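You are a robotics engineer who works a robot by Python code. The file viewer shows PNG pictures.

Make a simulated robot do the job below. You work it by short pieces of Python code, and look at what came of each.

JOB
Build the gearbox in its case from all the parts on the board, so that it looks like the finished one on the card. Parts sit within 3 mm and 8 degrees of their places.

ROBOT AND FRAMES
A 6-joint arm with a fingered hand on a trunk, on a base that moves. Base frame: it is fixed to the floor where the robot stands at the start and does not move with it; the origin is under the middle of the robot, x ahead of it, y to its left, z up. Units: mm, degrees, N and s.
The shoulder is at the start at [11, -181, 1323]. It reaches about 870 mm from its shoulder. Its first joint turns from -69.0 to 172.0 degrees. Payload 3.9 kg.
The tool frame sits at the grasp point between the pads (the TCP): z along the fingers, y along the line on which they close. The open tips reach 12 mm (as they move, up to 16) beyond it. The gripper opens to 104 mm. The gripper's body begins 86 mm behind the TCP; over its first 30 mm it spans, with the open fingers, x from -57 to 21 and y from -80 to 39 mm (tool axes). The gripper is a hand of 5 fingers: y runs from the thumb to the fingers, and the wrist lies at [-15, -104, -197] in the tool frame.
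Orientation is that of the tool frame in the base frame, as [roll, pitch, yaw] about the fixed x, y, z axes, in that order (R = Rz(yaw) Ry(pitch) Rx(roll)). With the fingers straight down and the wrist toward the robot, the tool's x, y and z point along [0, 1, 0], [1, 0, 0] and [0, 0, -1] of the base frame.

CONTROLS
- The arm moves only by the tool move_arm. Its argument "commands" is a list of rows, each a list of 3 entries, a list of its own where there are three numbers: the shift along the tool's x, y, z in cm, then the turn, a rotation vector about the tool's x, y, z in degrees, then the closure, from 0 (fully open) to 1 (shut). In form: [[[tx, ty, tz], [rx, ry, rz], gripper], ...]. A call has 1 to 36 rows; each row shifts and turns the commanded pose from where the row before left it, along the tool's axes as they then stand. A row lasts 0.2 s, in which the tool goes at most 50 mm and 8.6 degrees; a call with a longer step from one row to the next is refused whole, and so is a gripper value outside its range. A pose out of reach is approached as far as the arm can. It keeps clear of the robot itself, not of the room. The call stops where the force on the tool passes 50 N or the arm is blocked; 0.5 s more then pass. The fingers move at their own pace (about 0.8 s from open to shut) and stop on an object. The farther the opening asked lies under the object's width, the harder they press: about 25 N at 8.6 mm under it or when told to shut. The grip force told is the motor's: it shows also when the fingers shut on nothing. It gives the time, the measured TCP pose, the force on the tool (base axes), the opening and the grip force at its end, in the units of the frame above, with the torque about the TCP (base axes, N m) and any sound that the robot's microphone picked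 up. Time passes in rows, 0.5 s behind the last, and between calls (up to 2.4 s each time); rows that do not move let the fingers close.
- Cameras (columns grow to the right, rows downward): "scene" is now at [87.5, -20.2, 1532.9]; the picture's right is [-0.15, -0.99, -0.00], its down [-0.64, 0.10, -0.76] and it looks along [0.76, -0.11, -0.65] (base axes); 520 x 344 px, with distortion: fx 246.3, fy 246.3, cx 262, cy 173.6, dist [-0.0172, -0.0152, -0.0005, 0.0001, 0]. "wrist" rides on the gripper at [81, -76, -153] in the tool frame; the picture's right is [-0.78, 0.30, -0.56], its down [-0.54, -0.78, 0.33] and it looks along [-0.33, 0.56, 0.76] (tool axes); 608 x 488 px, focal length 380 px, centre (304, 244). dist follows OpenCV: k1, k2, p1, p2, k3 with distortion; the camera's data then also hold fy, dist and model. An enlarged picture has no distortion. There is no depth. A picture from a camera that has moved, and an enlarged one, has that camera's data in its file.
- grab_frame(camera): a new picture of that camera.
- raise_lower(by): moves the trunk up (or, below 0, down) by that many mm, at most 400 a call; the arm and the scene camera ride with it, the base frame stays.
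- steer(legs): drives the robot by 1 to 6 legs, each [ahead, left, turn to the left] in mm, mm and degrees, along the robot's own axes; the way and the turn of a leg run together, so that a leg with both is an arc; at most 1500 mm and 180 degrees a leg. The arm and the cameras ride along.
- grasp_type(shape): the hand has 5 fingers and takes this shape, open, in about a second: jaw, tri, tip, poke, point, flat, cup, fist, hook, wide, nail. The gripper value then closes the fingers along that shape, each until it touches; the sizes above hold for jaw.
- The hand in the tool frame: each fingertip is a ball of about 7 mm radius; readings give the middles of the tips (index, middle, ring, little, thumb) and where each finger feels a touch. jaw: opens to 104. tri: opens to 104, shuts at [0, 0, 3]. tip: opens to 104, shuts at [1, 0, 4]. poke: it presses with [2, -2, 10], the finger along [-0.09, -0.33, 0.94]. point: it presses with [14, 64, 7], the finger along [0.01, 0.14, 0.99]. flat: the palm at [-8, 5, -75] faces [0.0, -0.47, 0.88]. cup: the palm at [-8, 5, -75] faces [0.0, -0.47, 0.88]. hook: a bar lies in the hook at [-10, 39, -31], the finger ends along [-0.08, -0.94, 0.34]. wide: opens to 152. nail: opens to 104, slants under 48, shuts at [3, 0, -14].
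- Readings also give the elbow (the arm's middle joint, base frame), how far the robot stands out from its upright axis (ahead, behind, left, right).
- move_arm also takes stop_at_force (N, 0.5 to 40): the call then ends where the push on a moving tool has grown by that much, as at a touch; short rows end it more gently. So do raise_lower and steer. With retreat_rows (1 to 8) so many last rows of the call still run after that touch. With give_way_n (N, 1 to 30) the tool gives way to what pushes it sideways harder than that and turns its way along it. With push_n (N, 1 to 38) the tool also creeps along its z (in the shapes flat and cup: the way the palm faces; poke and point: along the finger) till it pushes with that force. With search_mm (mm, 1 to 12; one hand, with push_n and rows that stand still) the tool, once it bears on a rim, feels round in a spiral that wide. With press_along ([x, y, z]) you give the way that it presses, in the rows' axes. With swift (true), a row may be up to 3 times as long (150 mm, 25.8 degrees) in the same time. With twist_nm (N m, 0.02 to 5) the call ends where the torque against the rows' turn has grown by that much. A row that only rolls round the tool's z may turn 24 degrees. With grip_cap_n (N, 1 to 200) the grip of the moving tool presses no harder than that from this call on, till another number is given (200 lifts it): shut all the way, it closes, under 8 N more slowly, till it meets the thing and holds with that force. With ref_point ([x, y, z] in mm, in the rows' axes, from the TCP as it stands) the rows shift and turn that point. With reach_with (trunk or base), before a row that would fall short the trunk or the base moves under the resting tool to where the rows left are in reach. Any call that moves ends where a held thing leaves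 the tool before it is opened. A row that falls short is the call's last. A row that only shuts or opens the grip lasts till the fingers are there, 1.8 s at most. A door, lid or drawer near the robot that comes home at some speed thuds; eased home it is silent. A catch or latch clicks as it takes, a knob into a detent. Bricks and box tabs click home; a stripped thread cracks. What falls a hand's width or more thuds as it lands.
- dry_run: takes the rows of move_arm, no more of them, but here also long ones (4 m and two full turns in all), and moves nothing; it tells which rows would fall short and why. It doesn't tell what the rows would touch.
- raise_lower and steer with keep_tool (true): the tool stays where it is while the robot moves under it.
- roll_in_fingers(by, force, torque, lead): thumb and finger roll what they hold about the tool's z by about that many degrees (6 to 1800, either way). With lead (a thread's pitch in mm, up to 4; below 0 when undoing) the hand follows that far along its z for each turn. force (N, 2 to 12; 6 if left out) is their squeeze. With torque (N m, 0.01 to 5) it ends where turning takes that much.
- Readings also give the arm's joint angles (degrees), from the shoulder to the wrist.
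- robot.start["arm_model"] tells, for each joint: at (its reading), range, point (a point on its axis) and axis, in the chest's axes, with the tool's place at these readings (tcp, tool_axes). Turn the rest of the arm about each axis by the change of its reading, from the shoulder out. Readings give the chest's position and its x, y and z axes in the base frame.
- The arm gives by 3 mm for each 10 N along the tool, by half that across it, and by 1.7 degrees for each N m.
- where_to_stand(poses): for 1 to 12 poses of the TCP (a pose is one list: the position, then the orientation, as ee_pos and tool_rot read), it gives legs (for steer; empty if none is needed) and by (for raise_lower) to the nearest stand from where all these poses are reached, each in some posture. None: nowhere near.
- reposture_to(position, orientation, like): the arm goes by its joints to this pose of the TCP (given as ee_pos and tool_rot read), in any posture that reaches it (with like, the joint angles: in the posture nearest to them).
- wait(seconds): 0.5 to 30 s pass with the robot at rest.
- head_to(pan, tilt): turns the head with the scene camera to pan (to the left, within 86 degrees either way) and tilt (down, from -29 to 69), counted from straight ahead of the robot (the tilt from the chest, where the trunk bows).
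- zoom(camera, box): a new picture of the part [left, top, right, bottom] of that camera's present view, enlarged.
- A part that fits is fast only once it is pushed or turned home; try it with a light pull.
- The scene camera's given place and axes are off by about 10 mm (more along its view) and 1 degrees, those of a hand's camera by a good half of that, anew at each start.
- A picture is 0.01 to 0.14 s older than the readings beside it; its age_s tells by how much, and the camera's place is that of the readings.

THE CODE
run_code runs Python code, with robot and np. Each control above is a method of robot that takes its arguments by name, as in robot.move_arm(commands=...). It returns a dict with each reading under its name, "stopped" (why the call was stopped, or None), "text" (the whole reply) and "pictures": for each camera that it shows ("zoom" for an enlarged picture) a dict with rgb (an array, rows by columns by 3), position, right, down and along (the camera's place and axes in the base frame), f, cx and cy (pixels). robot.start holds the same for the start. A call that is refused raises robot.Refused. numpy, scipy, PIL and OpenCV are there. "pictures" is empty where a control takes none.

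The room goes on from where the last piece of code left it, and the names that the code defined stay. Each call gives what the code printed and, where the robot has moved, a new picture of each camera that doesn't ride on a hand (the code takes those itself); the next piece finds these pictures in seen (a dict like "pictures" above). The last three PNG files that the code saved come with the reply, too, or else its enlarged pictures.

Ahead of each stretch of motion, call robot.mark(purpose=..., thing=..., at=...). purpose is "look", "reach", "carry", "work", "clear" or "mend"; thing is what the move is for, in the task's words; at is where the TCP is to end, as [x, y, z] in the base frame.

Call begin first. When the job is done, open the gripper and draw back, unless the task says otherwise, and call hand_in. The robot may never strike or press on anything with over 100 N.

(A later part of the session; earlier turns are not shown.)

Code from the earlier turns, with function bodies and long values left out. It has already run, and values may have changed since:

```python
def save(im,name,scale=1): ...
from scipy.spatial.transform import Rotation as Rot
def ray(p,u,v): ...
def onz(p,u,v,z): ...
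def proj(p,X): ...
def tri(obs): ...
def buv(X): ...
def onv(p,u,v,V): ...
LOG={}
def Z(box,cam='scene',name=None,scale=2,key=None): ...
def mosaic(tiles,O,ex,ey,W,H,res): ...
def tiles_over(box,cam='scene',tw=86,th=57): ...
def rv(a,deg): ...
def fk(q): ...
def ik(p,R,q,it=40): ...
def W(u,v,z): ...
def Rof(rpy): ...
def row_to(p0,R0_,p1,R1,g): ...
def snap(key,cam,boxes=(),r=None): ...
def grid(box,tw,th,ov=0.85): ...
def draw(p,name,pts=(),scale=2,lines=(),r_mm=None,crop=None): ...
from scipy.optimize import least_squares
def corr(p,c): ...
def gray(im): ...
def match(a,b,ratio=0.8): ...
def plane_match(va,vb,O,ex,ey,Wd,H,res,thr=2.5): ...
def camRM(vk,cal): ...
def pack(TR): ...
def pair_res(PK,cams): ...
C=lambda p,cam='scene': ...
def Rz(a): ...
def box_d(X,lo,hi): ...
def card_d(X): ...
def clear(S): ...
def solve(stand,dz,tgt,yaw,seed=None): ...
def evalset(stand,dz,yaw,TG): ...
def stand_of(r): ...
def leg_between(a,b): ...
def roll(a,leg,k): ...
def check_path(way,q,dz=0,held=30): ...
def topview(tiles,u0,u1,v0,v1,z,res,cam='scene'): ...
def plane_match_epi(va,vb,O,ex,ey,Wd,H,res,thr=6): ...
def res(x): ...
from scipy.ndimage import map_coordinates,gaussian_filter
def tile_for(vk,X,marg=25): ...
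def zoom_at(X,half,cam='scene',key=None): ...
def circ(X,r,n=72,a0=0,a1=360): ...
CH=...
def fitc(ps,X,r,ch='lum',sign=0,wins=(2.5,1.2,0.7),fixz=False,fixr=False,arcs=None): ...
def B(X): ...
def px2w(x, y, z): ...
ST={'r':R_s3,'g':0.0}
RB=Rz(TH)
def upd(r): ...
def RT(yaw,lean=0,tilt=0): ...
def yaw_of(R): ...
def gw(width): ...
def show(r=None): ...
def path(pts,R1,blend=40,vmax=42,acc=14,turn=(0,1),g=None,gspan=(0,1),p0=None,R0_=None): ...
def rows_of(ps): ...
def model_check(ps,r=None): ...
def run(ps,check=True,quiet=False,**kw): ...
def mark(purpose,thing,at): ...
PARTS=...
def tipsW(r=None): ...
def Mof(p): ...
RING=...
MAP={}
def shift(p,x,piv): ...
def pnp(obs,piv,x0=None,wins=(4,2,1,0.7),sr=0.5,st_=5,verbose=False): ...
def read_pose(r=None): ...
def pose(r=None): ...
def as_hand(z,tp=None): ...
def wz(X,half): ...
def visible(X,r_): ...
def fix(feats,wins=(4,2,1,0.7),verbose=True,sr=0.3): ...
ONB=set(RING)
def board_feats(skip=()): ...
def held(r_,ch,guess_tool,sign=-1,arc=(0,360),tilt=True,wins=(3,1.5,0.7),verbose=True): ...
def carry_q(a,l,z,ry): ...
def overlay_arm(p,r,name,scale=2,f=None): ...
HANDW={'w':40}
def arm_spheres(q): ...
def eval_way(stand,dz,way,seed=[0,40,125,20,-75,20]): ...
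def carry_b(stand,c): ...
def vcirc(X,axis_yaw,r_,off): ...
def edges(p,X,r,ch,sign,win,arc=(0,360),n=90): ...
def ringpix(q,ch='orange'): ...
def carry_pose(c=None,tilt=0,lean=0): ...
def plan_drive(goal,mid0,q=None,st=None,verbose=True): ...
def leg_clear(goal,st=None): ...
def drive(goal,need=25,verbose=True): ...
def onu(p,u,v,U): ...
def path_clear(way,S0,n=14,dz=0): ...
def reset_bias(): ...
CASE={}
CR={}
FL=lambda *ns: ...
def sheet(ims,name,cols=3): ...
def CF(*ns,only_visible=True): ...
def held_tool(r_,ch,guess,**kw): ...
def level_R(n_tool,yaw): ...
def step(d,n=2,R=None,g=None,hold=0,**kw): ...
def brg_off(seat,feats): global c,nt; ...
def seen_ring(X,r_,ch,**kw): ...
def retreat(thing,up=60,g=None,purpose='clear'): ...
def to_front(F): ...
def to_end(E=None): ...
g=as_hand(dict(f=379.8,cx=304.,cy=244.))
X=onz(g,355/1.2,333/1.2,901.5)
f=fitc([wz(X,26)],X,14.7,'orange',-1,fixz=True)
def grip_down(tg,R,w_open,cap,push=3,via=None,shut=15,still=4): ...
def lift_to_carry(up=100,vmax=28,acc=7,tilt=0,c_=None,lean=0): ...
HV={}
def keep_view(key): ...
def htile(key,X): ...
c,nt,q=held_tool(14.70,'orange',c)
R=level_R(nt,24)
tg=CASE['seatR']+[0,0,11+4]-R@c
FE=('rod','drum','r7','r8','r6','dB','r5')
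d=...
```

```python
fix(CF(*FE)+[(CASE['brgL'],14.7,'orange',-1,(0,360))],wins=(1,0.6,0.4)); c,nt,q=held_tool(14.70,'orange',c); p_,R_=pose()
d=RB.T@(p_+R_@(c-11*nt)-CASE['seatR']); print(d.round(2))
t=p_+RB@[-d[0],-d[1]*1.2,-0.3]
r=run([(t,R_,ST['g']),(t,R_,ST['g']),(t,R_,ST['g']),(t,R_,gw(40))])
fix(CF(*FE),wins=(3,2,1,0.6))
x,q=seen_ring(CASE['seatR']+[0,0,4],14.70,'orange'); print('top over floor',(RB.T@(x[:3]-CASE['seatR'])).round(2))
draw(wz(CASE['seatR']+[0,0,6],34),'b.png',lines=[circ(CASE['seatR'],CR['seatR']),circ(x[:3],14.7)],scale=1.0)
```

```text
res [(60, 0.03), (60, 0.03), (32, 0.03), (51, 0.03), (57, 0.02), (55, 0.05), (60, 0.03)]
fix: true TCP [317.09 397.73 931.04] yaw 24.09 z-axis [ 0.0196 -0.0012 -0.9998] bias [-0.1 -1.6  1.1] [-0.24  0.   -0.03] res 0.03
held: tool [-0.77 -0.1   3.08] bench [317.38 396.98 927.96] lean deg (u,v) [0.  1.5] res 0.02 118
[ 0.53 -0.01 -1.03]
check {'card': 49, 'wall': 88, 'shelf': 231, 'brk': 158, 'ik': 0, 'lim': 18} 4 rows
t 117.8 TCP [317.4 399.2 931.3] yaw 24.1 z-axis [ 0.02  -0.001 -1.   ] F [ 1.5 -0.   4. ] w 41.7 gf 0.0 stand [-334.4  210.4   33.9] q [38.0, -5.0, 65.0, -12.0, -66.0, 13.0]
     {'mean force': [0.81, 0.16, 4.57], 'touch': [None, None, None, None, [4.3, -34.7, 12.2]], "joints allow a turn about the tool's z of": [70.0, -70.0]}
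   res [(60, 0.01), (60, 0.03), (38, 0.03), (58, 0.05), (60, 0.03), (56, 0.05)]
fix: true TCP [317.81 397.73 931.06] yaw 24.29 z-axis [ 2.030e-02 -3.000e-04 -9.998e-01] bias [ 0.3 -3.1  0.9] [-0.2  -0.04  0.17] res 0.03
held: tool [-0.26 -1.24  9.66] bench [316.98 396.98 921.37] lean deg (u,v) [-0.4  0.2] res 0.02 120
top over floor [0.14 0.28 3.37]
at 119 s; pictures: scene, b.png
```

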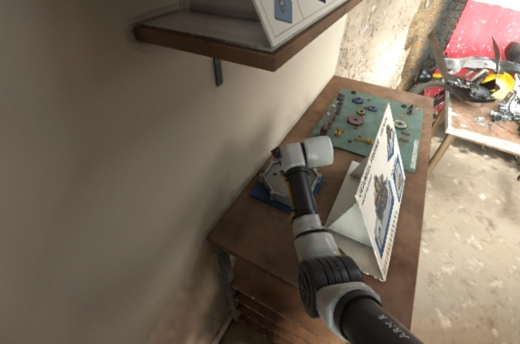

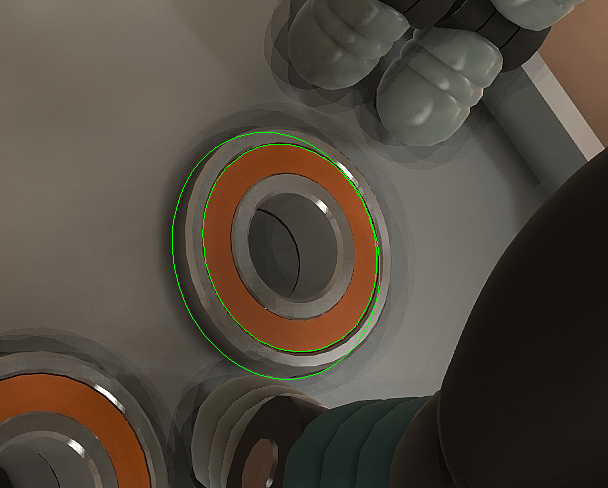

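```python
CASE['brgR']=x[:3].copy()
def fix(feats,wins=(3,2,1,0.6),verbose=True,sr=0.3):
    """feats: (centre, radius, channel, sign, arc); updates the estimate of the true tool pose"""
    piv,_=pose(); obs=[(wz(X,r_*1.25+6),X,r_,ch,sg,arc) for X,r_,ch,sg,arc in feats]
    x,e=pnp(obs,piv,wins=wins,sr=sr)
    for k in range(4):
        x0=x; x,e=pnp(obs,piv,x0=x,wins=(0.6,),sr=sr)
        if np.abs(x-x0)[3:].max()<0.03: break
    b=ST['bias']; ST['bias']=np.r_[(Rot.from_rotvec(x[:3],degrees=True)*Rot.from_rotvec(b[:3],degrees=True)).as_rotvec(degrees=True),b[3:]+x[3:]]
    p,R=pose()
    if verbose: print('fix(%d): true TCP'%len(feats),B(p).round(2),'yaw',round(yaw_of(R),2),'z-axis',(RB.T@R[:,2]).round(3),'bias',(RB.T@ST['bias'][3:]).round(1),(RB.T@ST['bias'][:3]).round(2),'res',round(e,2))
    return e
r=retreat('bearing in its seat',up=90,g=gw(30))
D1=W(999,103,896.4); D2=W(1049,103,896.4)
q3=tile_for('s3',(D1+D2)/2); u,v=proj(q3,(D1+D2)/2)[0]
draw(q3,'a.png',scale=6,crop=(u-90,v-50,u+90,v+40),lines=[circ(D1,12.5),circ(D1-[0,0,6],12.5),circ(D1+[0,0,14],4.5),circ(D2,12.5),circ(D2+[0,0,14],4.5)])
print(q3['f'])
```

```text
check {'card': 48, 'wall': 88, 'shelf': 103, 'brk': 98, 'ik': 0, 'lim': 13} 7 rows
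t 121.0 TCP [ 220.4  348.6 1057.5] yaw 23.9 z-axis [ 0.006 -0.007 -1.   ] F [-0.9 -0.   0.4] w 31.2 gf 0.1 stand [-334.4  210.4   33.9] q [31.0, -12.0, 103.0, -18.0, -97.0, 4.0]
     {"joints allow a turn about the tool's z of": [0.0, -80.0]}
1451.6
at 121 s; pictures: scene, a.png
```

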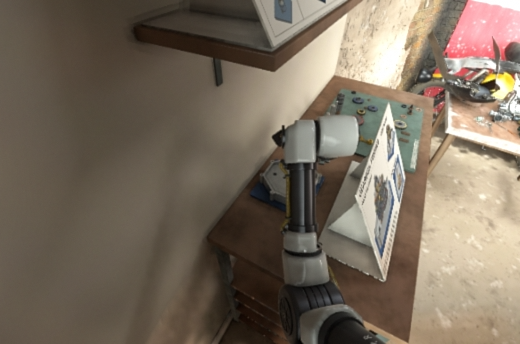

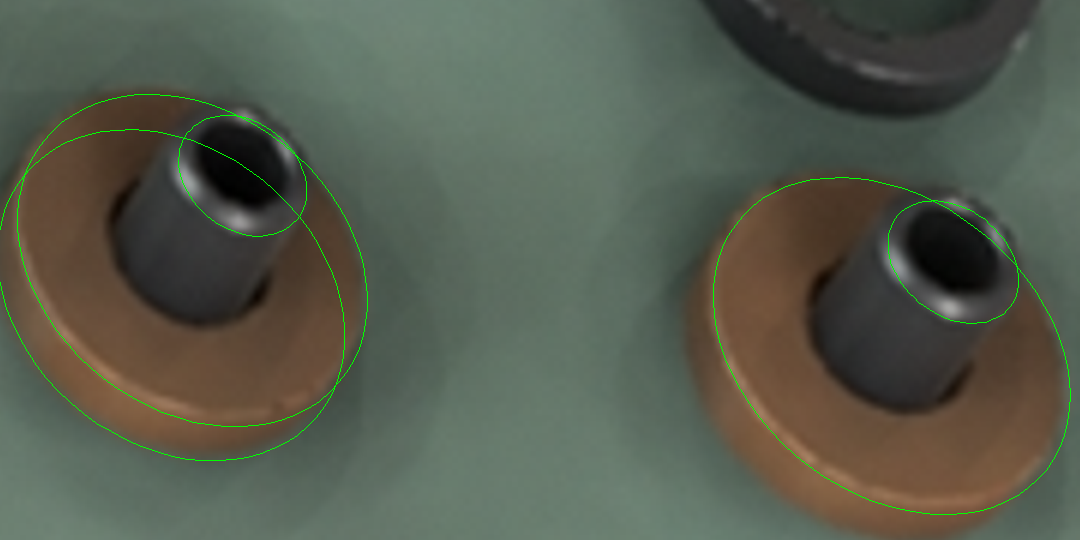

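```python
ONB.discard('brg2')
for n in ('wash1','wash2'):
    f=fitc([C(LOG['z3_'+n])],W(*PARTS[n],892.4),14.1,'red',-1,wins=(1.5,1,0.7),fixz=True); MAP[n]=f[0]; RING[n]=(14.0,'red'); ONB.add(n); print(n,B(f[0]).round(2),round(f[1],2))
mark('reach','first dowel',D1+[0,0,14])
r=to_front((880,-400,100))
fix(board_feats())
g=as_hand(robot.grab_frame(camera='wrist')['pictures']['wrist']); draw(g,'a.png',lines=[circ(MAP[n],RING[n][0]) for n in ONB]+[circ(D1,12.5),circ(D2,12.5)],scale=1.2)
```

```text
wash1 [953.82 126.42 892.4 ] 14.1
wash2 [1058.9    65.78  892.4 ] 14.14
drove [-237.2, -168.8, 39.09] -> [-233.9, -168.2, 39.7] stand [-337.   -71.9   73.6] clear {'card': 66, 'wall': 106, 'brk': 106, 'shelf': 104, 'base': 50, 'basewall': 42, 'shafts': 335} t 123.3  {} gf 0.1
drove [-512.5, -127.8, 2.39] -> [-524.7, -130.6, 2.7] stand [-347.1 -612.5   76.3] clear {'card': 61, 'wall': 102, 'brk': 166, 'shelf': 113, 'base': 61, 'basewall': 56, 'shafts': 548} t 126.3  {} gf 0.0
drove [253.7, -1228.3, 23.69] -> [255.7, -1195.2, 26.1] stand [ 840.5 -372.2  102.4] clear {'card': 123, 'wall': 327, 'brk': 582, 'shelf': 269, 'base': 116, 'basewall': 57, 'shafts': 221} t 133.0  {} gf 0.1
fix(5): true TCP [ 909.37  193.32 1057.21] yaw 92.54 z-axis [ 0.005 -0.002 -1.   ] bias [ 0.4 -3.9  0.8] [-0.31  0.02  0.03] res 0.09
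at 133 s; pictures: scene, a.png
```

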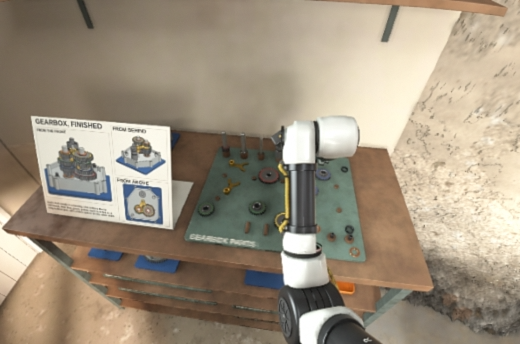

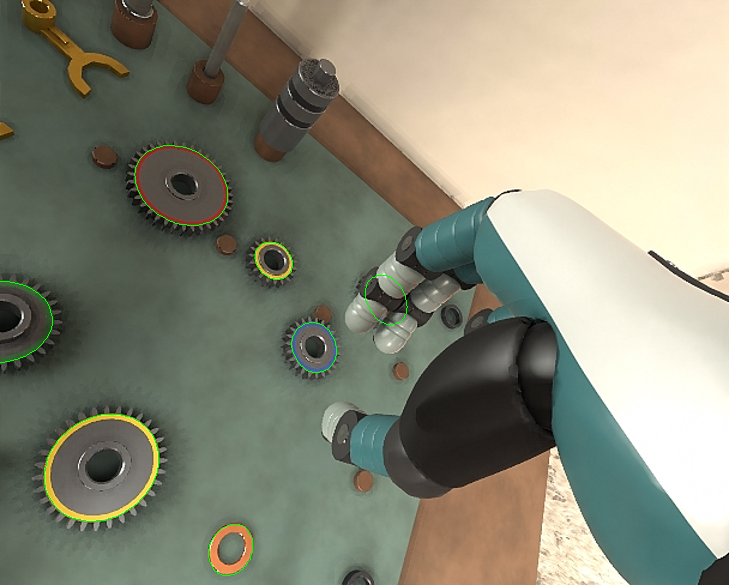

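```python
R=RT(95,tilt=-1.5); top=D1+[0,0,14.5]
r=run(path([top+[0,0,60],top+[0,0,17]],R,g=gw(26),vmax=35,acc=10)); print(r['fingertips'])
fix(board_feats())
for nm,D_ in (('D1',D1),('D2',D2)):
    q=wz(D_+[0,0,7],20); LOG['w_'+nm]=q
q=LOG['w_D1']
draw(q,'a.png',lines=[circ(D1,12.3),circ(D1,5),circ(top-[0,0,0.8],5),circ(top,3.6)],scale=1.6)
```

```text
check {'card': 303, 'wall': 305, 'shelf': 260, 'brk': 772, 'ik': 0, 'lim': 13} 9 rows
t 135.8 TCP [998.4 104.  925.9] yaw 94.9 z-axis [-0.003  0.026 -1.   ] F [-0.3 -0.1 -0.7] w 27.8 gf 0.1 stand [ 840.5 -372.3  102.4] q [1.0, 3.0, 119.0, -2.0, -81.0, 8.0]
     {"joints allow a turn about the tool's z of": [10.0, -100.0]}
[[9.7, 20.1, 4.1], [-9.8, 19.6, 4.0], [-24.9, -6.9, -54.6], [-36.4, -7.5, -62.0], [0.7, -20.9, 3.5]]
fix(5): true TCP [998.89 103.96 926.86] yaw 94.78 z-axis [-0.002  0.032 -0.999] bias [ 0.9 -4.   1.8] [ 0.03 -0.04 -0.13] res 0.07
at 136 s; pictures: scene, a.png
```

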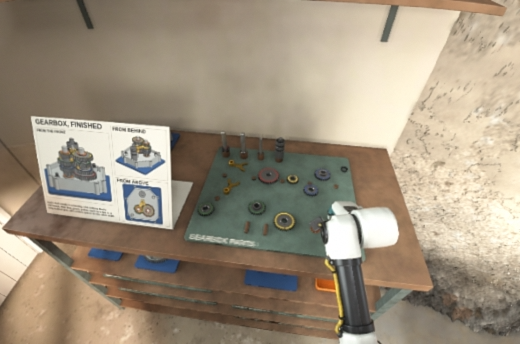

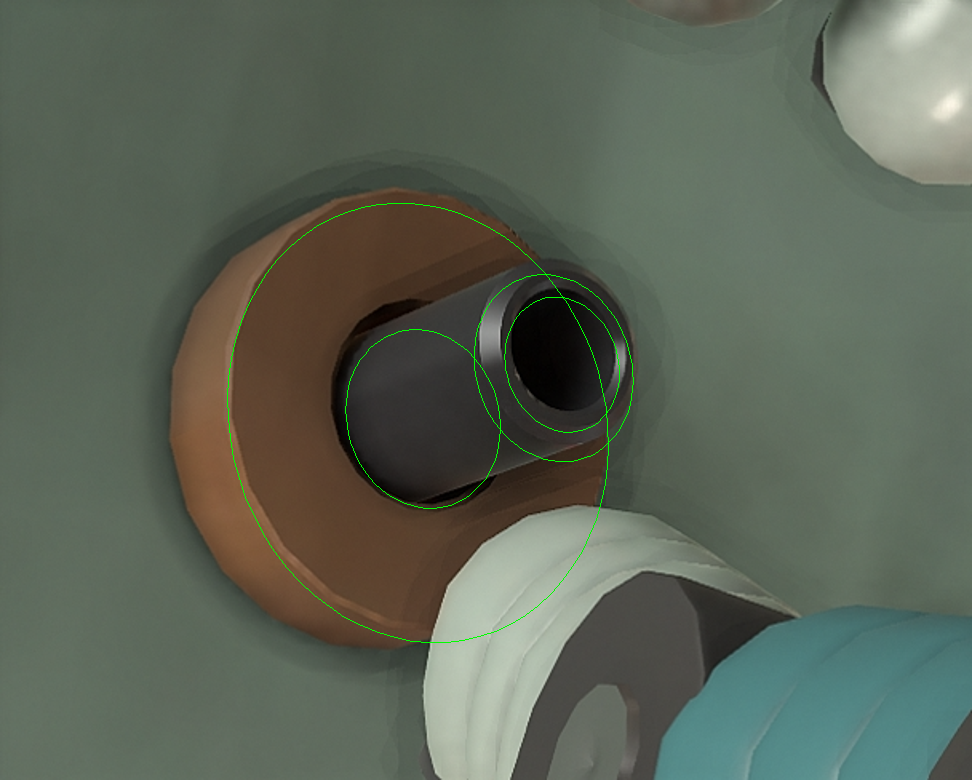

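```python
u,v=proj(q3,(D1+D2)/2)[0]
TOPS={}
for nm,(a,b),D_ in (('D1',(243,165),D1),('D2',(953,247),D2)):
    s3uv=((int((u-90)*6)+a)/6,(int((v-50)*6)+b)/6)
    if nm=='D1':
        X,e=tri([(q3,*s3uv),(LOG['w_D1'],566/1.6,349/1.6)]); print(B(X).round(2),e); zt=X[2]
        f=fitc([LOG['w_D1']],X,3.2,'lum',1,wins=(0.7,0.5),fixz=True); print(B(f[0]).round(2),f[1:]); TOPS[nm]=f[0]
    else: TOPS[nm]=onz(q3,*s3uv,zt); print(B(TOPS[nm]).round(2))
def fit_axis(q,top,n0,feats,zprior=0.2,wins=(1.5,1,0.6,0.6),tool_prior=None):
    """pose of a round part: top centre and axis. feats: ('c',depth,r,ch,sign,a0,a1) circles (angles from the camera's side),
    ('s',d0,d1,r,ch,sign,side) outlines"""
    o=q['position']; x=np.r_[top,np.array(n0[:2])/n0[2]]; I={}
    for win in wins:
        n=np.r_[x[3:],1]; n/=np.linalg.norm(n); a=o-x[:3]; a-=n*(a@n); dist=np.linalg.norm(a); a/=dist; b=np.cross(n,a); E=[]
        for ft in feats:
            if ft[0]=='c':
                _,dp,r_,ch,sg,a0,a1=ft; an=np.radians(np.linspace(a0,a1,max(12,int(abs(a1-a0)/5)))); D=np.cos(an)[:,None]*a+np.sin(an)[:,None]*b; P_=x[:3]-n*dp+r_*D
            else:
                _,d0,d1,r_,ch,sg,side=ft; an=side*np.arccos(r_/dist); D=np.tile(np.cos(an)*a+np.sin(an)*b,(30,1)); P_=x[:3]-n*np.linspace(d0,d1,30)[:,None]+r_*D
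            if ch not in I: I[ch]=gaussian_filter(CH[ch](q['rgb'].astype(float)),0.8)
            w_=min(win,0.4*r_); ts=np.arange(-w_,w_+1e-6,0.04); uv=proj(q,(P_[:,None]+ts[None,:,None]*D[:,None]).reshape(-1,3))
            g_=np.gradient(gaussian_filter(map_coordinates(I[ch],[uv[:,1],uv[:,0]],order=1,cval=np.nan).reshape(len(P_),-1),(0,2)),axis=1)
            g_=np.nan_to_num(np.abs(g_) if sg==0 else g_*sg); k=g_.argmax(1); st_=g_.max(1); ok=(k>0)&(k<len(ts)-1)&(st_>0.3*np.percentile(st_,75))
            E.append((P_+ts[k][:,None]*D-o)[ok])
        def f(y,split=False):
            n=np.r_[y[3:],1]; n/=np.linalg.norm(n); out=[]
            for ft,D in zip(feats,E):
                if ft[0]=='c':
                    cc=y[:3]-n*ft[1]; out.append(np.linalg.norm(o+D*(((cc-o)@n)/(D@n))[:,None]-cc,axis=1)-ft[2])
                else:
                    m=np.cross(D,n); out.append(np.abs(m@(y[:3]-o))/np.linalg.norm(m,axis=1)-ft[3])
            if split: return out
            return np.concatenate(out)
        def ff(y):
            r_=f(y); sc=max(0.1,win/6); r_=np.sign(r_)*sc*np.sqrt(np.log1p((r_/sc)**2))
            return np.r_[r_,(y[2]-top[2])*0.3/zprior,(y[3:]-np.array(n0[:2])/n0[2])*1.0]
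        x=least_squares(ff,x,x_scale=[1,1,1,.02,.02]).x
    n=np.r_[x[3:],1]; n/=np.linalg.norm(n)
    return x[:3],n,[(len(a_),round(float(np.median(a_)),2),round(float(np.median(np.abs(a_))),2)) if len(a_) else None for a_ in f(x,True)]
def axis_lines(q,top,n,feats):
    a=q['position']-top; a-=n*(a@n); dist=np.linalg.norm(a); a/=dist; b=np.cross(n,a); L=[]
    for ft in feats:
        if ft[0]=='c': an=np.radians(np.linspace(ft[5],ft[6],50)); L.append(top-n*ft[1]+ft[2]*(np.cos(an)[:,None]*a+np.sin(an)[:,None]*b))
        else: an=ft[6]*np.arccos(ft[3]/dist); L.append(top-n*np.array([[ft[1]],[ft[2]]])+ft[3]*(np.cos(an)*a+np.sin(an)*b))
    return L
tg=TOPS['D1']+[0,0,-0.3]-R@[0,0.5,0]
r=run(path([tg],R,vmax=10,acc=5)+[(tg,R,gw(26))]+[(tg,R,1.0)],grip_cap_n=6); print(r['fingertips'])
fix(board_feats())
q=wz(TOPS['D1']-[0,0,8],22); draw(q,'a.png',lines=[circ(TOPS['D1'],3.2)],scale=1.4)
```

```text
[999.12 104.03 910.26] [[-0.2, -0.4], [-0.4, 1.9]]
[998.93 104.12 910.26] (np.float64(3.2984744979856058), 0.0063618625213521796, [80])
[1049.24  104.19  910.26]
check {'card': 389, 'wall': 391, 'shelf': 411, 'brk': 914, 'ik': 0, 'lim': 25} 5 rows
t 138.3 TCP [1000.3  103.2  911.7] yaw 95.2 z-axis [-0.001  0.023 -1.   ] F [-0.6 -0.6 -0.2] w 4.6 gf 3.2 stand [ 840.5 -372.3  102.4] q [0.0, 4.0, 116.0, -2.0, -78.0, 8.0]
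     {'mean force': [-0.12, 0.29, 0.07], 'touch': [[5.0, 2.6, 4.6], None, None, None, [0.8, -5.2, 3.2]], "joints allow a turn about the tool's z of": [10.0, -110.0]}
[[8.9, 6.4, 3.9], [-9.1, 5.9, 3.0], [-25.5, -7.5, -57.6], [-35.5, -7.8, -64.1], [0.4, -11.8, 1.7]]
fix(4): true TCP [999.19 103.88 910.21] yaw 95.29 z-axis [-0.002  0.023 -1.   ] bias [-0.3 -3.2  0.3] [ 0.04  0.01 -0.02] res 0.07
at 138 s; pictures: scene, a.png
```

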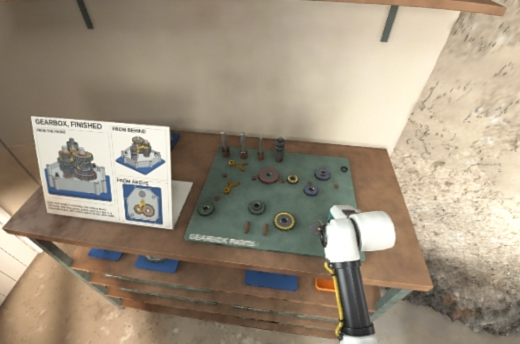

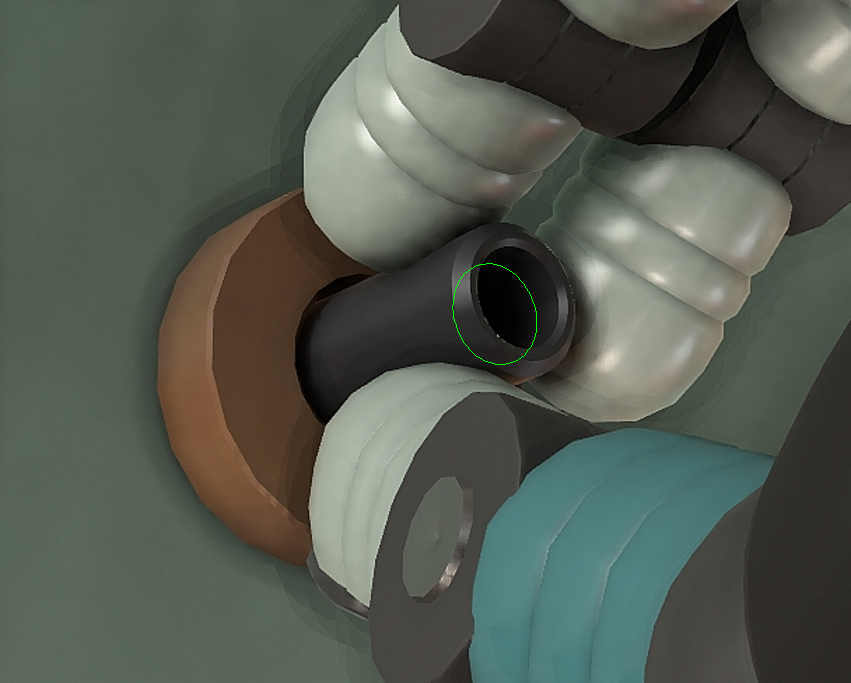

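```python
mark('carry','first dowel to its boss',CASE['dB']+[0,0,12])
p_,R_=pose(); ztool=(R_.T@(TOPS['D1']-p_))[2]
r=step([0,0,13],n=4,hold=2); print(r['fingertips'])
fix(board_feats())
p_,R_=pose(); q=wz(p_+R_@[0,0,9],20)
DOW=[('c',0,3.28,'lum',1,-180,180),('c',19.3,5.0,'lum',1,-70,70),('s',12,18,5.0,'lum',1,1),('s',12,18,5.0,'lum',1,-1)]
X=p_+R_@[-1.5,1.2,ztool]
top,n,e=fit_axis(q,X,[0,0,1.],DOW,wins=(2,1.5,1,0.6,0.6)); print(R_.T@(top-p_),np.degrees(RB.T@n)[:2],e)
draw(q,'a.png',lines=axis_lines(q,top,n,DOW),scale=1.5)
```

```text
check {'card': 390, 'wall': 390, 'shelf': 409, 'brk': 914, 'ik': 0, 'lim': 25} 6 rows
t 139.7 TCP [997.6 103.1 921.9] yaw 95.3 z-axis [-0.002  0.023 -1.   ] F [-0.4 -0.1 -1. ] w 0.8 gf 3.8 stand [ 840.5 -372.3  102.4] q [1.0, 3.0, 118.0, -2.0, -81.0, 8.0]
     {'mean force': [0.57, -0.28, 0.05], 'touch': [[4.5, 2.0, 3.8], [-3.4, 2.5, 3.5], None, None, [0.6, -5.8, 2.6]], "joints allow a turn about the tool's z of": [10.0, -100.0]}
[[9.4, 5.7, 3.1], [-7.7, 3.8, 2.6], [-24.5, -5.0, -62.0], [-37.5, -5.5, -67.5], [-1.1, -11.1, 3.0]]
fix(4): true TCP [998.33 103.47 923.5 ] yaw 95.28 z-axis [-0.002  0.024 -1.   ] bias [ 0.5 -2.8  1.9] [ 0.05  0.01 -0.03] res 0.07
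[-0.61110291  0.88511215 -0.05482744] [-5.13775849 -7.49256579] [(56, -0.04, 0.09), (25, -0.02, 0.35), (23, 0.13, 0.17), (30, 0.19, 0.33)]
at 140 s; pictures: scene, a.png
```

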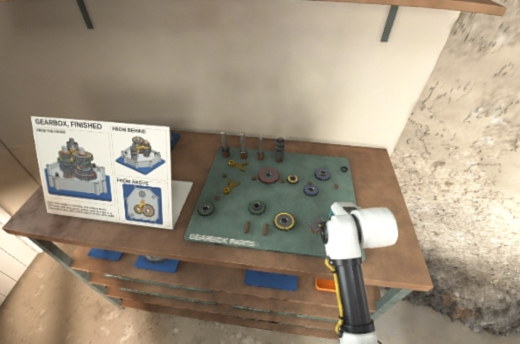

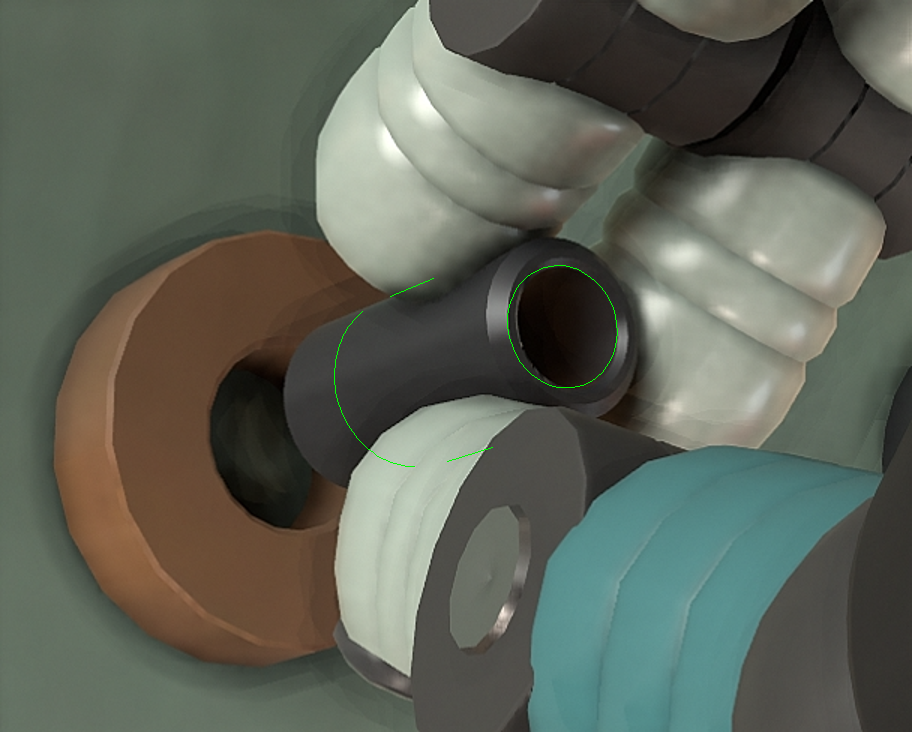

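```python
def fit_pts(q,top,obs,sc,zprior=0.3,n0=(0,0)):
    """obs: list of (kind, depth, radius, points in the picture scaled by sc)"""
    o=q['position']; E=[np.array([ray(q,u/sc,v/sc)[1] for u,v in ob[3]]) for ob in obs]
    def f(y):
        n=np.r_[y[3:],1]; n/=np.linalg.norm(n); out=[]
        for ob,D in zip(obs,E):
            if ob[0]=='c': cc=y[:3]-n*ob[1]; out.append(np.linalg.norm(o+D*(((cc-o)@n)/(D@n))[:,None]-cc,axis=1)-ob[2])
            else: m=np.cross(D,n); out.append(np.abs(m@(y[:3]-o))/np.linalg.norm(m,axis=1)-ob[2])
        return np.r_[np.concatenate(out),(y[2]-top[2])*0.1/zprior]
    so_=least_squares(f,np.r_[top,n0],x_scale=[1,1,1,.02,.02]); n=np.r_[so_.x[3:],1]; return so_.x[:3],n/np.linalg.norm(n),so_.fun.round(2)
top,n,e=fit_pts(q,X,[('c',19.2,5.0,[(284,392),(292,350),(290,430),(312,465),(345,487)]),('s',0,5.0,[(330,319),(420,285),(490,258)]),('c',0,3.28,[(517,305),(562,265),(620,325),(578,379),(535,358)]),('c',0.8,5.0,[(487,300),(555,238),(636,320)])],1.5)
print((R_.T@(top-p_)).round(2),np.degrees(RB.T@n)[:2].round(1),e)
CH['dark']=lambda I:-np.abs(I[...,0]-I[...,2])-np.abs(I[...,1]-I[...,2])
DOW=[('c',0,3.28,'lum',1,-180,180),('c',19.2,5.0,'dark',-1,-80,60),('s',13,18,5.0,'dark',-1,-1)]
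t2,n2,e=fit_axis(q,top,n,DOW,wins=(0.6,0.5)); print((R_.T@(t2-p_)).round(2),np.degrees(RB.T@n2)[:2].round(1),e)
draw(q,'a.png',lines=axis_lines(q,top,n,DOW+[('c',0.8,5.0,'lum',1,-180,180)])+[(l,(255,0,0)) for l in axis_lines(q,t2,n2,DOW)],scale=1.3)
```

```text
[-0.63  0.96 -0.67] [3.3 3.8] [ 0.08  0.16  0.14  0.05 -0.03  0.05 -0.1  -0.19  0.37 -0.1   0.28 -0.26
  0.12  0.06 -0.08  0.54  0.21]
[-0.45  0.61 -0.7 ] [2.7 2.7] [(55, 0.06, 0.06), (15, 0.03, 0.03), (30, -0.02, 0.02)]
at 140 s; pictures: a.png
```

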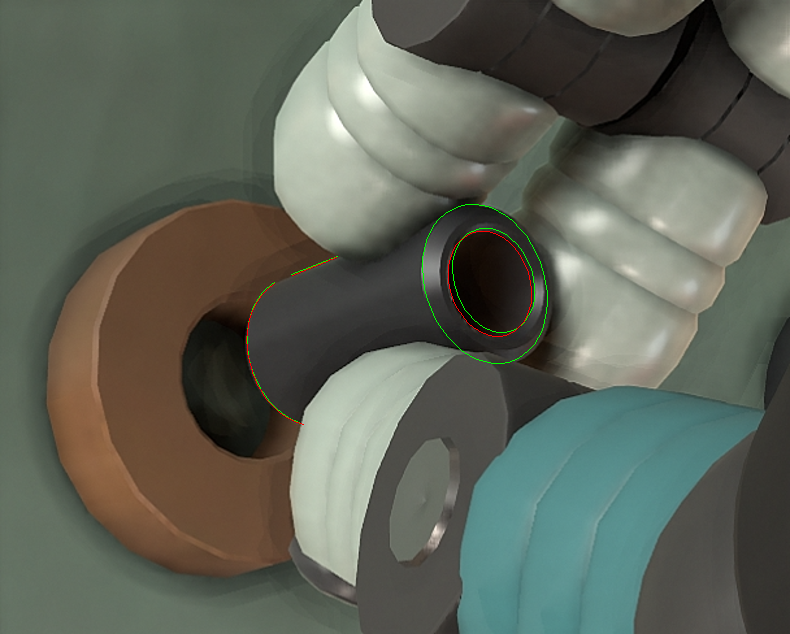

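```python
HANDW['w']=12
DT=dict(top=R_.T@(top-p_),n=R_.T@n)
for e_ in [(-335,208,34),(-335,208,38)]:
    print(e_,[(y,evalset(e_,0,y,[(349.6,471.5,942),(349.6,471.5,990)])) for y in (30,40)])
r=lift_to_carry(up=70,tilt=-1.5,vmax=35,acc=9)
r=to_end((-338,208,35))
def BF(): return [(CASE[n],14.7,'orange',-1,(0,360)) for n in ('brgL','brgR') if n in CASE and visible(CASE[n],15)]
fix(CF('rod','drum','r7','r8','r6','dF','r1','dB')+BF())
p_,R_=pose(); top=p_+R_@DT['top']; n=R_@DT['n']; q=wz(top-n*9,20)
draw(q,'a.png',lines=axis_lines(q,top,n,DOW+[('c',0.8,5.0,'lum',1,-180,180)]),scale=1.3)
```

```text
(-335, 208, 34) [(30, (26, 16, {'card': 53, 'wall': 26, 'shelf': 170, 'brk': 87}, [57.0, -7.0, 32.0, -11.0, -53.0, 12.0])), (40, (35, 18, {'card': 42, 'wall': 35, 'shelf': 168, 'brk': 96}, [57.0, -5.0, 32.0, -1.0, -53.0, -2.0]))]
(-335, 208, 38) [(30, (26, 20, {'card': 52, 'wall': 26, 'shelf': 170, 'brk': 88}, [52.0, -3.0, 42.0, -9.0, -57.0, 12.0])), (40, (35, 22, {'card': 40, 'wall': 35, 'shelf': 169, 'brk': 96}, [53.0, -1.0, 42.0, 0.0, -58.0, -1.0]))]
check {'card': 303, 'wall': 298, 'shelf': 253, 'brk': 770, 'ik': 0, 'lim': 13} 9 rows
t 142.7 TCP [ 915.2  198.2 1059. ] yaw 92.2 z-axis [ 0.002  0.029 -1.   ] F [-0.3 -0.   0.2] w 1.8 gf 4.4 stand [ 840.5 -372.3  102.4] q [31.0, -11.0, 104.0, -17.0, -96.0, 5.0]
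     {'touch': [[4.9, 3.5, 4.2], [-3.8, 0.8, 3.5], None, None, [-0.4, -5.0, 3.0]], "joints allow a turn about the tool's z of": [10.0, -90.0]}
drove [-246.4, 1195.7, -26.41] -> [-244.3, 1183.8, -26.0] stand [-335.6 -602.3   76.4] clear {'card': 105, 'wall': 293, 'brk': 565, 'shelf': 250, 'base': 88, 'basewall': 56, 'shafts': 178} t 149.9  {} gf 4.6
drove [507.6, 143.4, -3.41] -> [508.9, 141.0, -3.5] stand [-337.   -74.3   72.9] clear {'card': 49, 'wall': 110, 'brk': 165, 'shelf': 117, 'base': 64, 'basewall': 62, 'shafts': 538} t 153.8  {} gf 5.2
drove [231.9, 170.0, -37.91] -> [228.8, 167.9, -38.1] stand [-337.6  204.3   34.8] clear {'card': 67, 'wall': 108, 'brk': 107, 'shelf': 104, 'base': 54, 'basewall': 43, 'shafts': 341} t 156.5  {} gf 5.8
fix(10): true TCP [ 224.27  351.93 1057.8 ] yaw 24.51 z-axis [ 0.027  0.005 -1.   ] bias [-0.3 -1.5 -0.3] [-0.04 -0.08  0.19] res 0.04
at 157 s; pictures: scene, a.png
```

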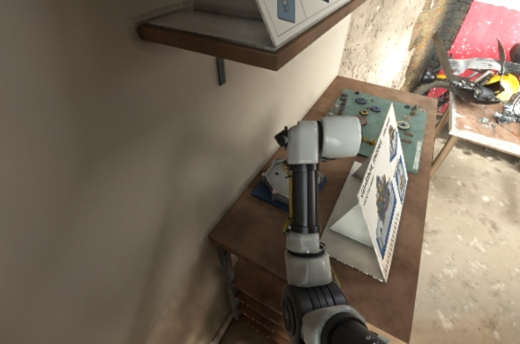

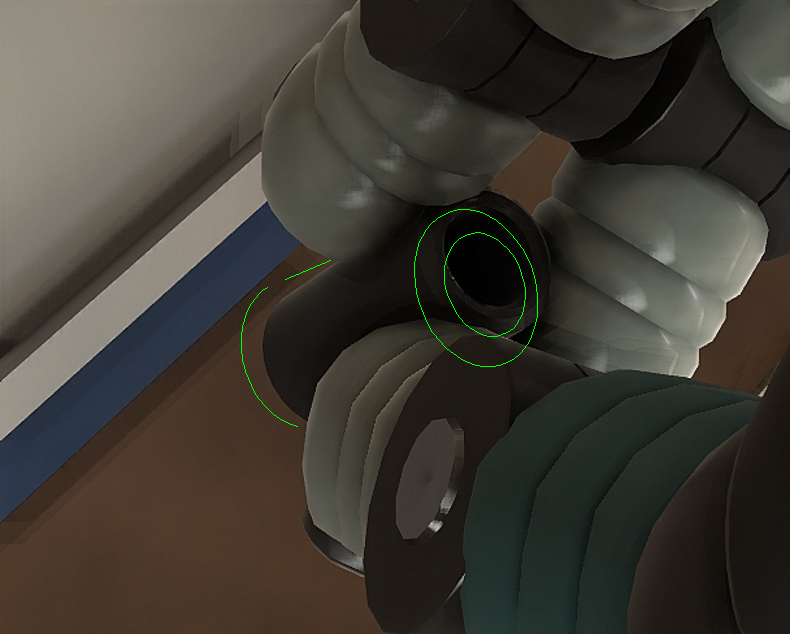

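```python
top,n,e=fit_pts(q,top,[('c',19.2,5.0,[(263,345),(271,312),(272,388),(303,420)]),('s',0,5.0,[(290,294),(330,272)]),('c',0,3.28,[(447,245),(480,208),(530,272),(505,307)]),('c',0.8,5.0,[(485,189),(551,268)])],1.3,zprior=0.5)
print((R_.T@(top-p_)).round(2),np.degrees(RB.T@n)[:2].round(1),e)
CH['loglum']=lambda I:np.log(I.mean(2)+6)*50
DOW=[('c',0,3.28,'loglum',1,-180,180),('c',19.2,5.0,'loglum',1,-80,50),('s',13,18,5.0,'loglum',1,-1)]
def dowel(name=None):
    p_,R_=pose(); top=p_+R_@DT['top']; n=R_@DT['n']; q=wz(top-n*11,20)
    top,n,e=fit_axis(q,top,n,DOW,wins=(1,0.6,0.5),zprior=0.3); DT.update(top=R_.T@(top-p_),n=R_.T@n)
    print('dowel: tool',DT['top'].round(2),'lean',np.degrees(RB.T@n)[:2].round(1),e); return top,n,q
DT.update(top=R_.T@(top-p_),n=R_.T@n); top,n,q=dowel()
R=level_R(DT['n'],36); print('tool axis',(RB.T@R[:,2]).round(3))
tg=CASE['dB']+[0,0,20+5]-R@DT['top']
r=run(path([tg+[0,0,50],tg],R,vmax=30,acc=8))
fix(CF('rod','drum','r7','r6','r5','r8')+BF())
top,n,q=dowel(); d=RB.T@(top-20*n-CASE['dB']); print('bottom minus boss',d.round(2))
draw(q,'a.png',lines=axis_lines(q,top,n,DOW+[('c',0.8,5.0,'lum',1,-180,180)])+[(circ(CASE['dB'],r_),(255,0,0)) for r_ in (CR['dB'],5.2)],scale=1.4)
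```

```text
[-0.16  2.61 -1.05] [5.5 5.9] [-0.    0.08  0.12 -0.07  0.06 -0.21  0.03 -0.04 -0.26  0.04  0.08  0.32
  0.08]
dowel: tool [ 0.04  2.49 -1.11] lean [4.8 6.6] [(67, 0.06, 0.06), (22, 0.05, 0.12), (30, -0.02, 0.02)]
tool axis [ 0.085  0.14  -0.986]
check {'card': 48, 'wall': 47, 'shelf': 111, 'brk': 93, 'ik': 0, 'lim': 14} 11 rows
t 159.3 TCP [346.1 469.6 955.7] yaw 35.6 z-axis [ 0.087  0.141 -0.986] F [-0.2  0.2 -0.1] w 2.1 gf 6.3 stand [-337.6  204.3   34.8] q [47.0, -5.0, 52.0, -2.0, -53.0, 3.0]
     {'touch': [[4.7, 4.6, 4.3], [-2.7, 1.8, 2.2], None, None, [0.4, -4.0, 3.0]], "joints allow a turn about the tool's z of": [60.0, -40.0]}
fix(4): true TCP [347.21 469.15 955.98] yaw 35.66 z-axis [ 0.091  0.14  -0.986] bias [ 0.8 -1.9 -0. ] [-0.08 -0.28  0.19] res 0.03
dowel: tool [ 0.06  2.69 -1.08] lean [ 2.2 -1. ] [(46, 0.06, 0.11), (22, 0.02, 0.03), (30, -0.03, 0.06)]
bottom minus boss [-1.17 -0.52  7.49]
at 159 s; pictures: scene, a.png
```

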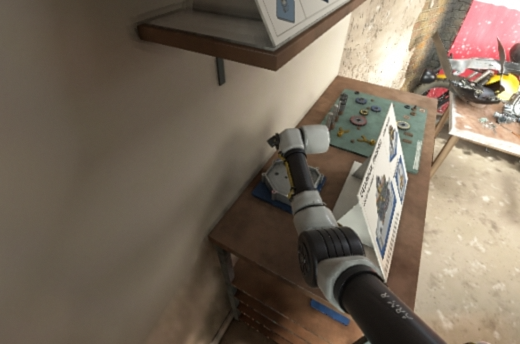

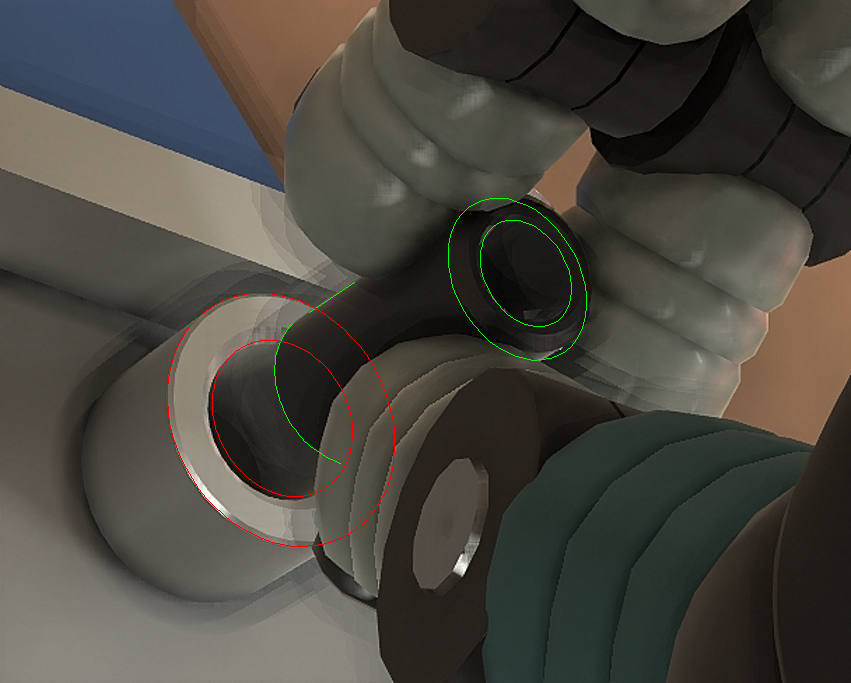

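```python
p_,R_=pose(); b=p_-RB@d
r=run([(b+[0,0,z],R_,ST['g']) for z in (4,1.5,-0.5,-2.5,-4.5,-6.5)],stop_at_force=5)
fix(CF('rod','drum','r7','r6','r5','r8')+BF())
p_,R_=pose(); top=p_+R_@DT['top']; n=R_@DT['n']; print('bottom minus boss',(RB.T@(top-20*n-CASE['dB'])).round(2))
q=wz(CASE['dB']+[0,0,4],20); q2=dict(q); q2['rgb']=(255*(q['rgb']/255.)**0.6).astype(np.uint8)
draw(q2,'a.png',lines=[circ(top,3.28)]+[(circ(CASE['dB'],r_),(255,0,0)) for r_ in (CR['dB'],5.2)],scale=1.2)
```

```text
check {'card': 46, 'wall': 48, 'shelf': 225, 'brk': 138, 'ik': 0, 'lim': 19} 6 rows
t 160.9 TCP [349.3 468.5 940.7] yaw 35.7 z-axis [ 0.091  0.14  -0.986] F [0.7 0.5 1.6] w 0.6 gf 6.3 stand [-337.6  204.3   34.8] q [47.0, -5.0, 49.0, -2.0, -50.0, 3.0]
     {'touch': [[5.2, 4.9, 3.8], [-5.4, -0.3, 5.1], None, None, [0.0, -4.0, 3.1]], "joints allow a turn about the tool's z of": [50.0, -40.0]}
fix(4): true TCP [348.13 469.56 941.67] yaw 35.68 z-axis [ 0.091  0.14  -0.986] bias [-0.4 -0.9  1. ] [-0.08 -0.32  0.21] res 0.03
bottom minus boss [-0.23 -0.11 -6.82]
at 161 s; pictures: scene, a.png
```

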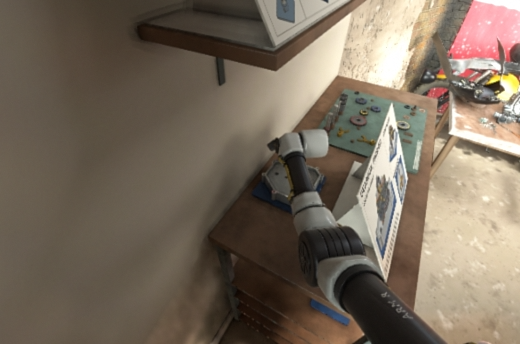

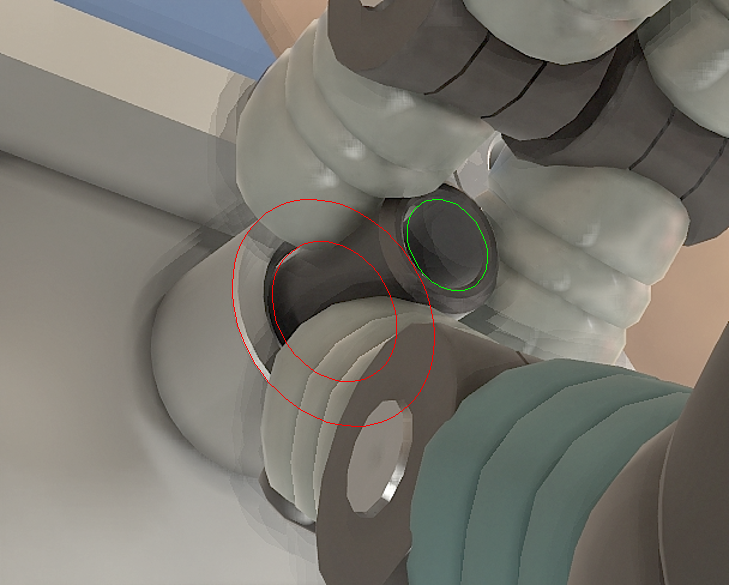

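```python
mark('clear','first dowel in its boss',p_+[0,0,60])
r=run([(p_,R_,gw(22))])
fix(CF('rod','drum','r7','r6','r5','r8')+BF())
def bright(q,g=0.6):
    q2=dict(q); q2['rgb']=(255*(q['rgb']/255.)**g).astype(np.uint8); return q2
q=wz(CASE['dB']+[0,0,4],20)
draw(bright(q),'a.png',lines=[circ(CASE['dB']+[0,0,10],3.28),circ(CASE['dB']+[0,0,9.2],5)]+[(circ(CASE['dB'],r_),(255,0,0)) for r_ in (CR['dB'],)],scale=1.2)
```

```text
check {'card': 46, 'wall': 48, 'shelf': 234, 'brk': 146, 'ik': 0, 'lim': 19} 1 rows
t 162.2 TCP [347.  469.9 940.8] yaw 35.7 z-axis [ 0.089  0.141 -0.986] F [ 0.  -0.3  0.4] w 24.5 gf 0.0 stand [-337.6  204.3   34.8] q [47.0, -5.0, 49.0, -2.0, -50.0, 3.0]
     {'mean force': [0.08, 0.01, 0.93], "joints allow a turn about the tool's z of": [50.0, -40.0]}
fix(4): true TCP [347.68 469.32 940.41] yaw 35.7 z-axis [ 0.09   0.14  -0.986] bias [ 0.3 -1.4  0.6] [-0.14 -0.38  0.22] res 0.03
at 162 s; pictures: scene, a.png
```

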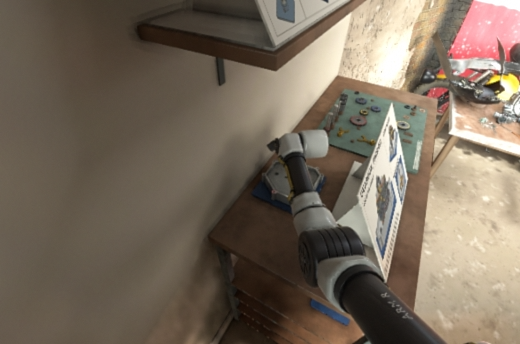

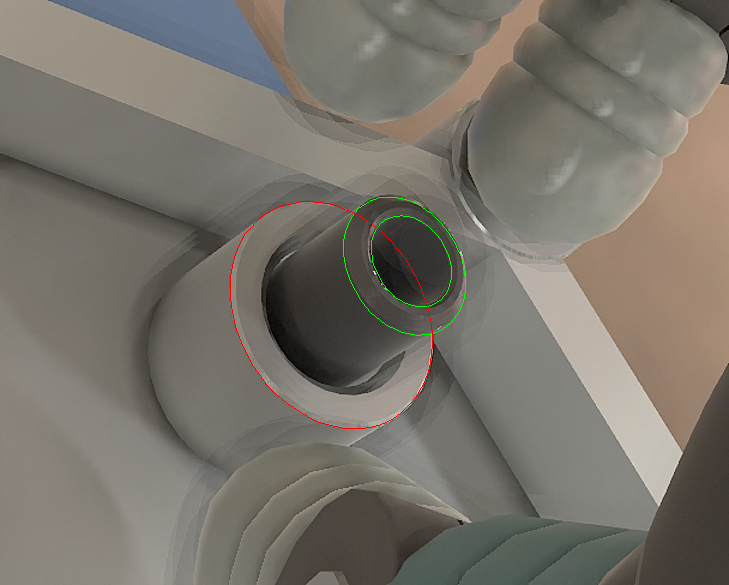

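```python
r=retreat('first dowel in its boss',up=70,g=gw(26)); HANDW['w']=28
mark('reach','second dowel',TOPS['D2'])
r=to_front((915,-400,100))
R=RT(95,tilt=-1.5); top=TOPS['D2']
fix(board_feats())
r=run(path([top+[0,0,60],top+[0,0,17]],R,g=gw(26),vmax=35,acc=10))
fix(board_feats())
q=wz(top-[0,0,7],20); f=fitc([q],top,3.28,'lum',1,wins=(1.2,0.7,0.5),fixz=True); print(B(f[0]).round(2),f[1:])
draw(q,'a.png',lines=[circ(f[0],3.28),circ(f[0]-[0,0,0.8],5)],scale=0.8)
```

```text
check {'card': 47, 'wall': 48, 'shelf': 103, 'brk': 97, 'ik': 0, 'lim': 13} 8 rows
t 164.4 TCP [ 218.2  352.9 1062.2] yaw 24.9 z-axis [ 0.    -0.001 -1.   ] F [-0.2  0.8 -0.9] w 26.5 gf 0.1 stand [-337.6  204.3   34.8] q [32.0, -11.0, 104.0, -16.0, -99.0, 4.0]
     {"joints allow a turn about the tool's z of": [10.0, -80.0]}
drove [-231.4, -165.7, 38.19] -> [-226.9, -169.3, 38.4] stand [-334.1  -73.5   73.2] clear {'card': 66, 'wall': 108, 'brk': 108, 'shelf': 99, 'base': 54, 'basewall': 42, 'shafts': 342} t 166.6  {} gf 0.1
drove [-511.4, -126.4, 2.79] -> [-518.7, -123.3, 3.4] stand [-350.1 -606.4   76.6] clear {'card': 54, 'wall': 107, 'brk': 160, 'shelf': 108, 'base': 58, 'basewall': 56, 'shafts': 540} t 170.3  {} gf 0.0
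drove [245.4, -1267.2, 23.39] -> [250.1, -1256.9, 22.9] stand [ 906.1 -400.3   99.5] clear {'card': 131, 'wall': 327, 'brk': 578, 'shelf': 265, 'base': 116, 'basewall': 54, 'shafts': 241} t 177.3  {} gf 0.0
fix(5): true TCP [1007.97  159.01 1062.93] yaw 89.66 z-axis [-0.001 -0.005 -1.   ] bias [-0.5 -3.7  1.5] [-0.09 -0.22  0.05] res 0.07
check {'card': 399, 'wall': 339, 'shelf': 278, 'brk': 866, 'ik': 0, 'lim': 13} 8 rows
t 179.3 TCP [1048.7  102.8  927.5] yaw 95.0 z-axis [ 0.002  0.023 -1.   ] F [ 0.4  1.1 -0.4] w 26.5 gf 0.1 stand [ 906.1 -400.4   99.5] q [9.0, -3.0, 110.0, -6.0, -80.0, 3.0]
     {"joints allow a turn about the tool's z of": [10.0, -100.0]}
fix(4): true TCP [1049.3   103.58  926.55] yaw 94.85 z-axis [ 0.001  0.023 -1.   ] bias [ 0.1 -2.9  0.6] [-0.1  -0.16 -0.07] res 0.06
[1048.81  103.96  910.26] (np.float64(3.3088847372177455), 0.011774574591469467, [79])
at 179 s; pictures: scene, a.png
```

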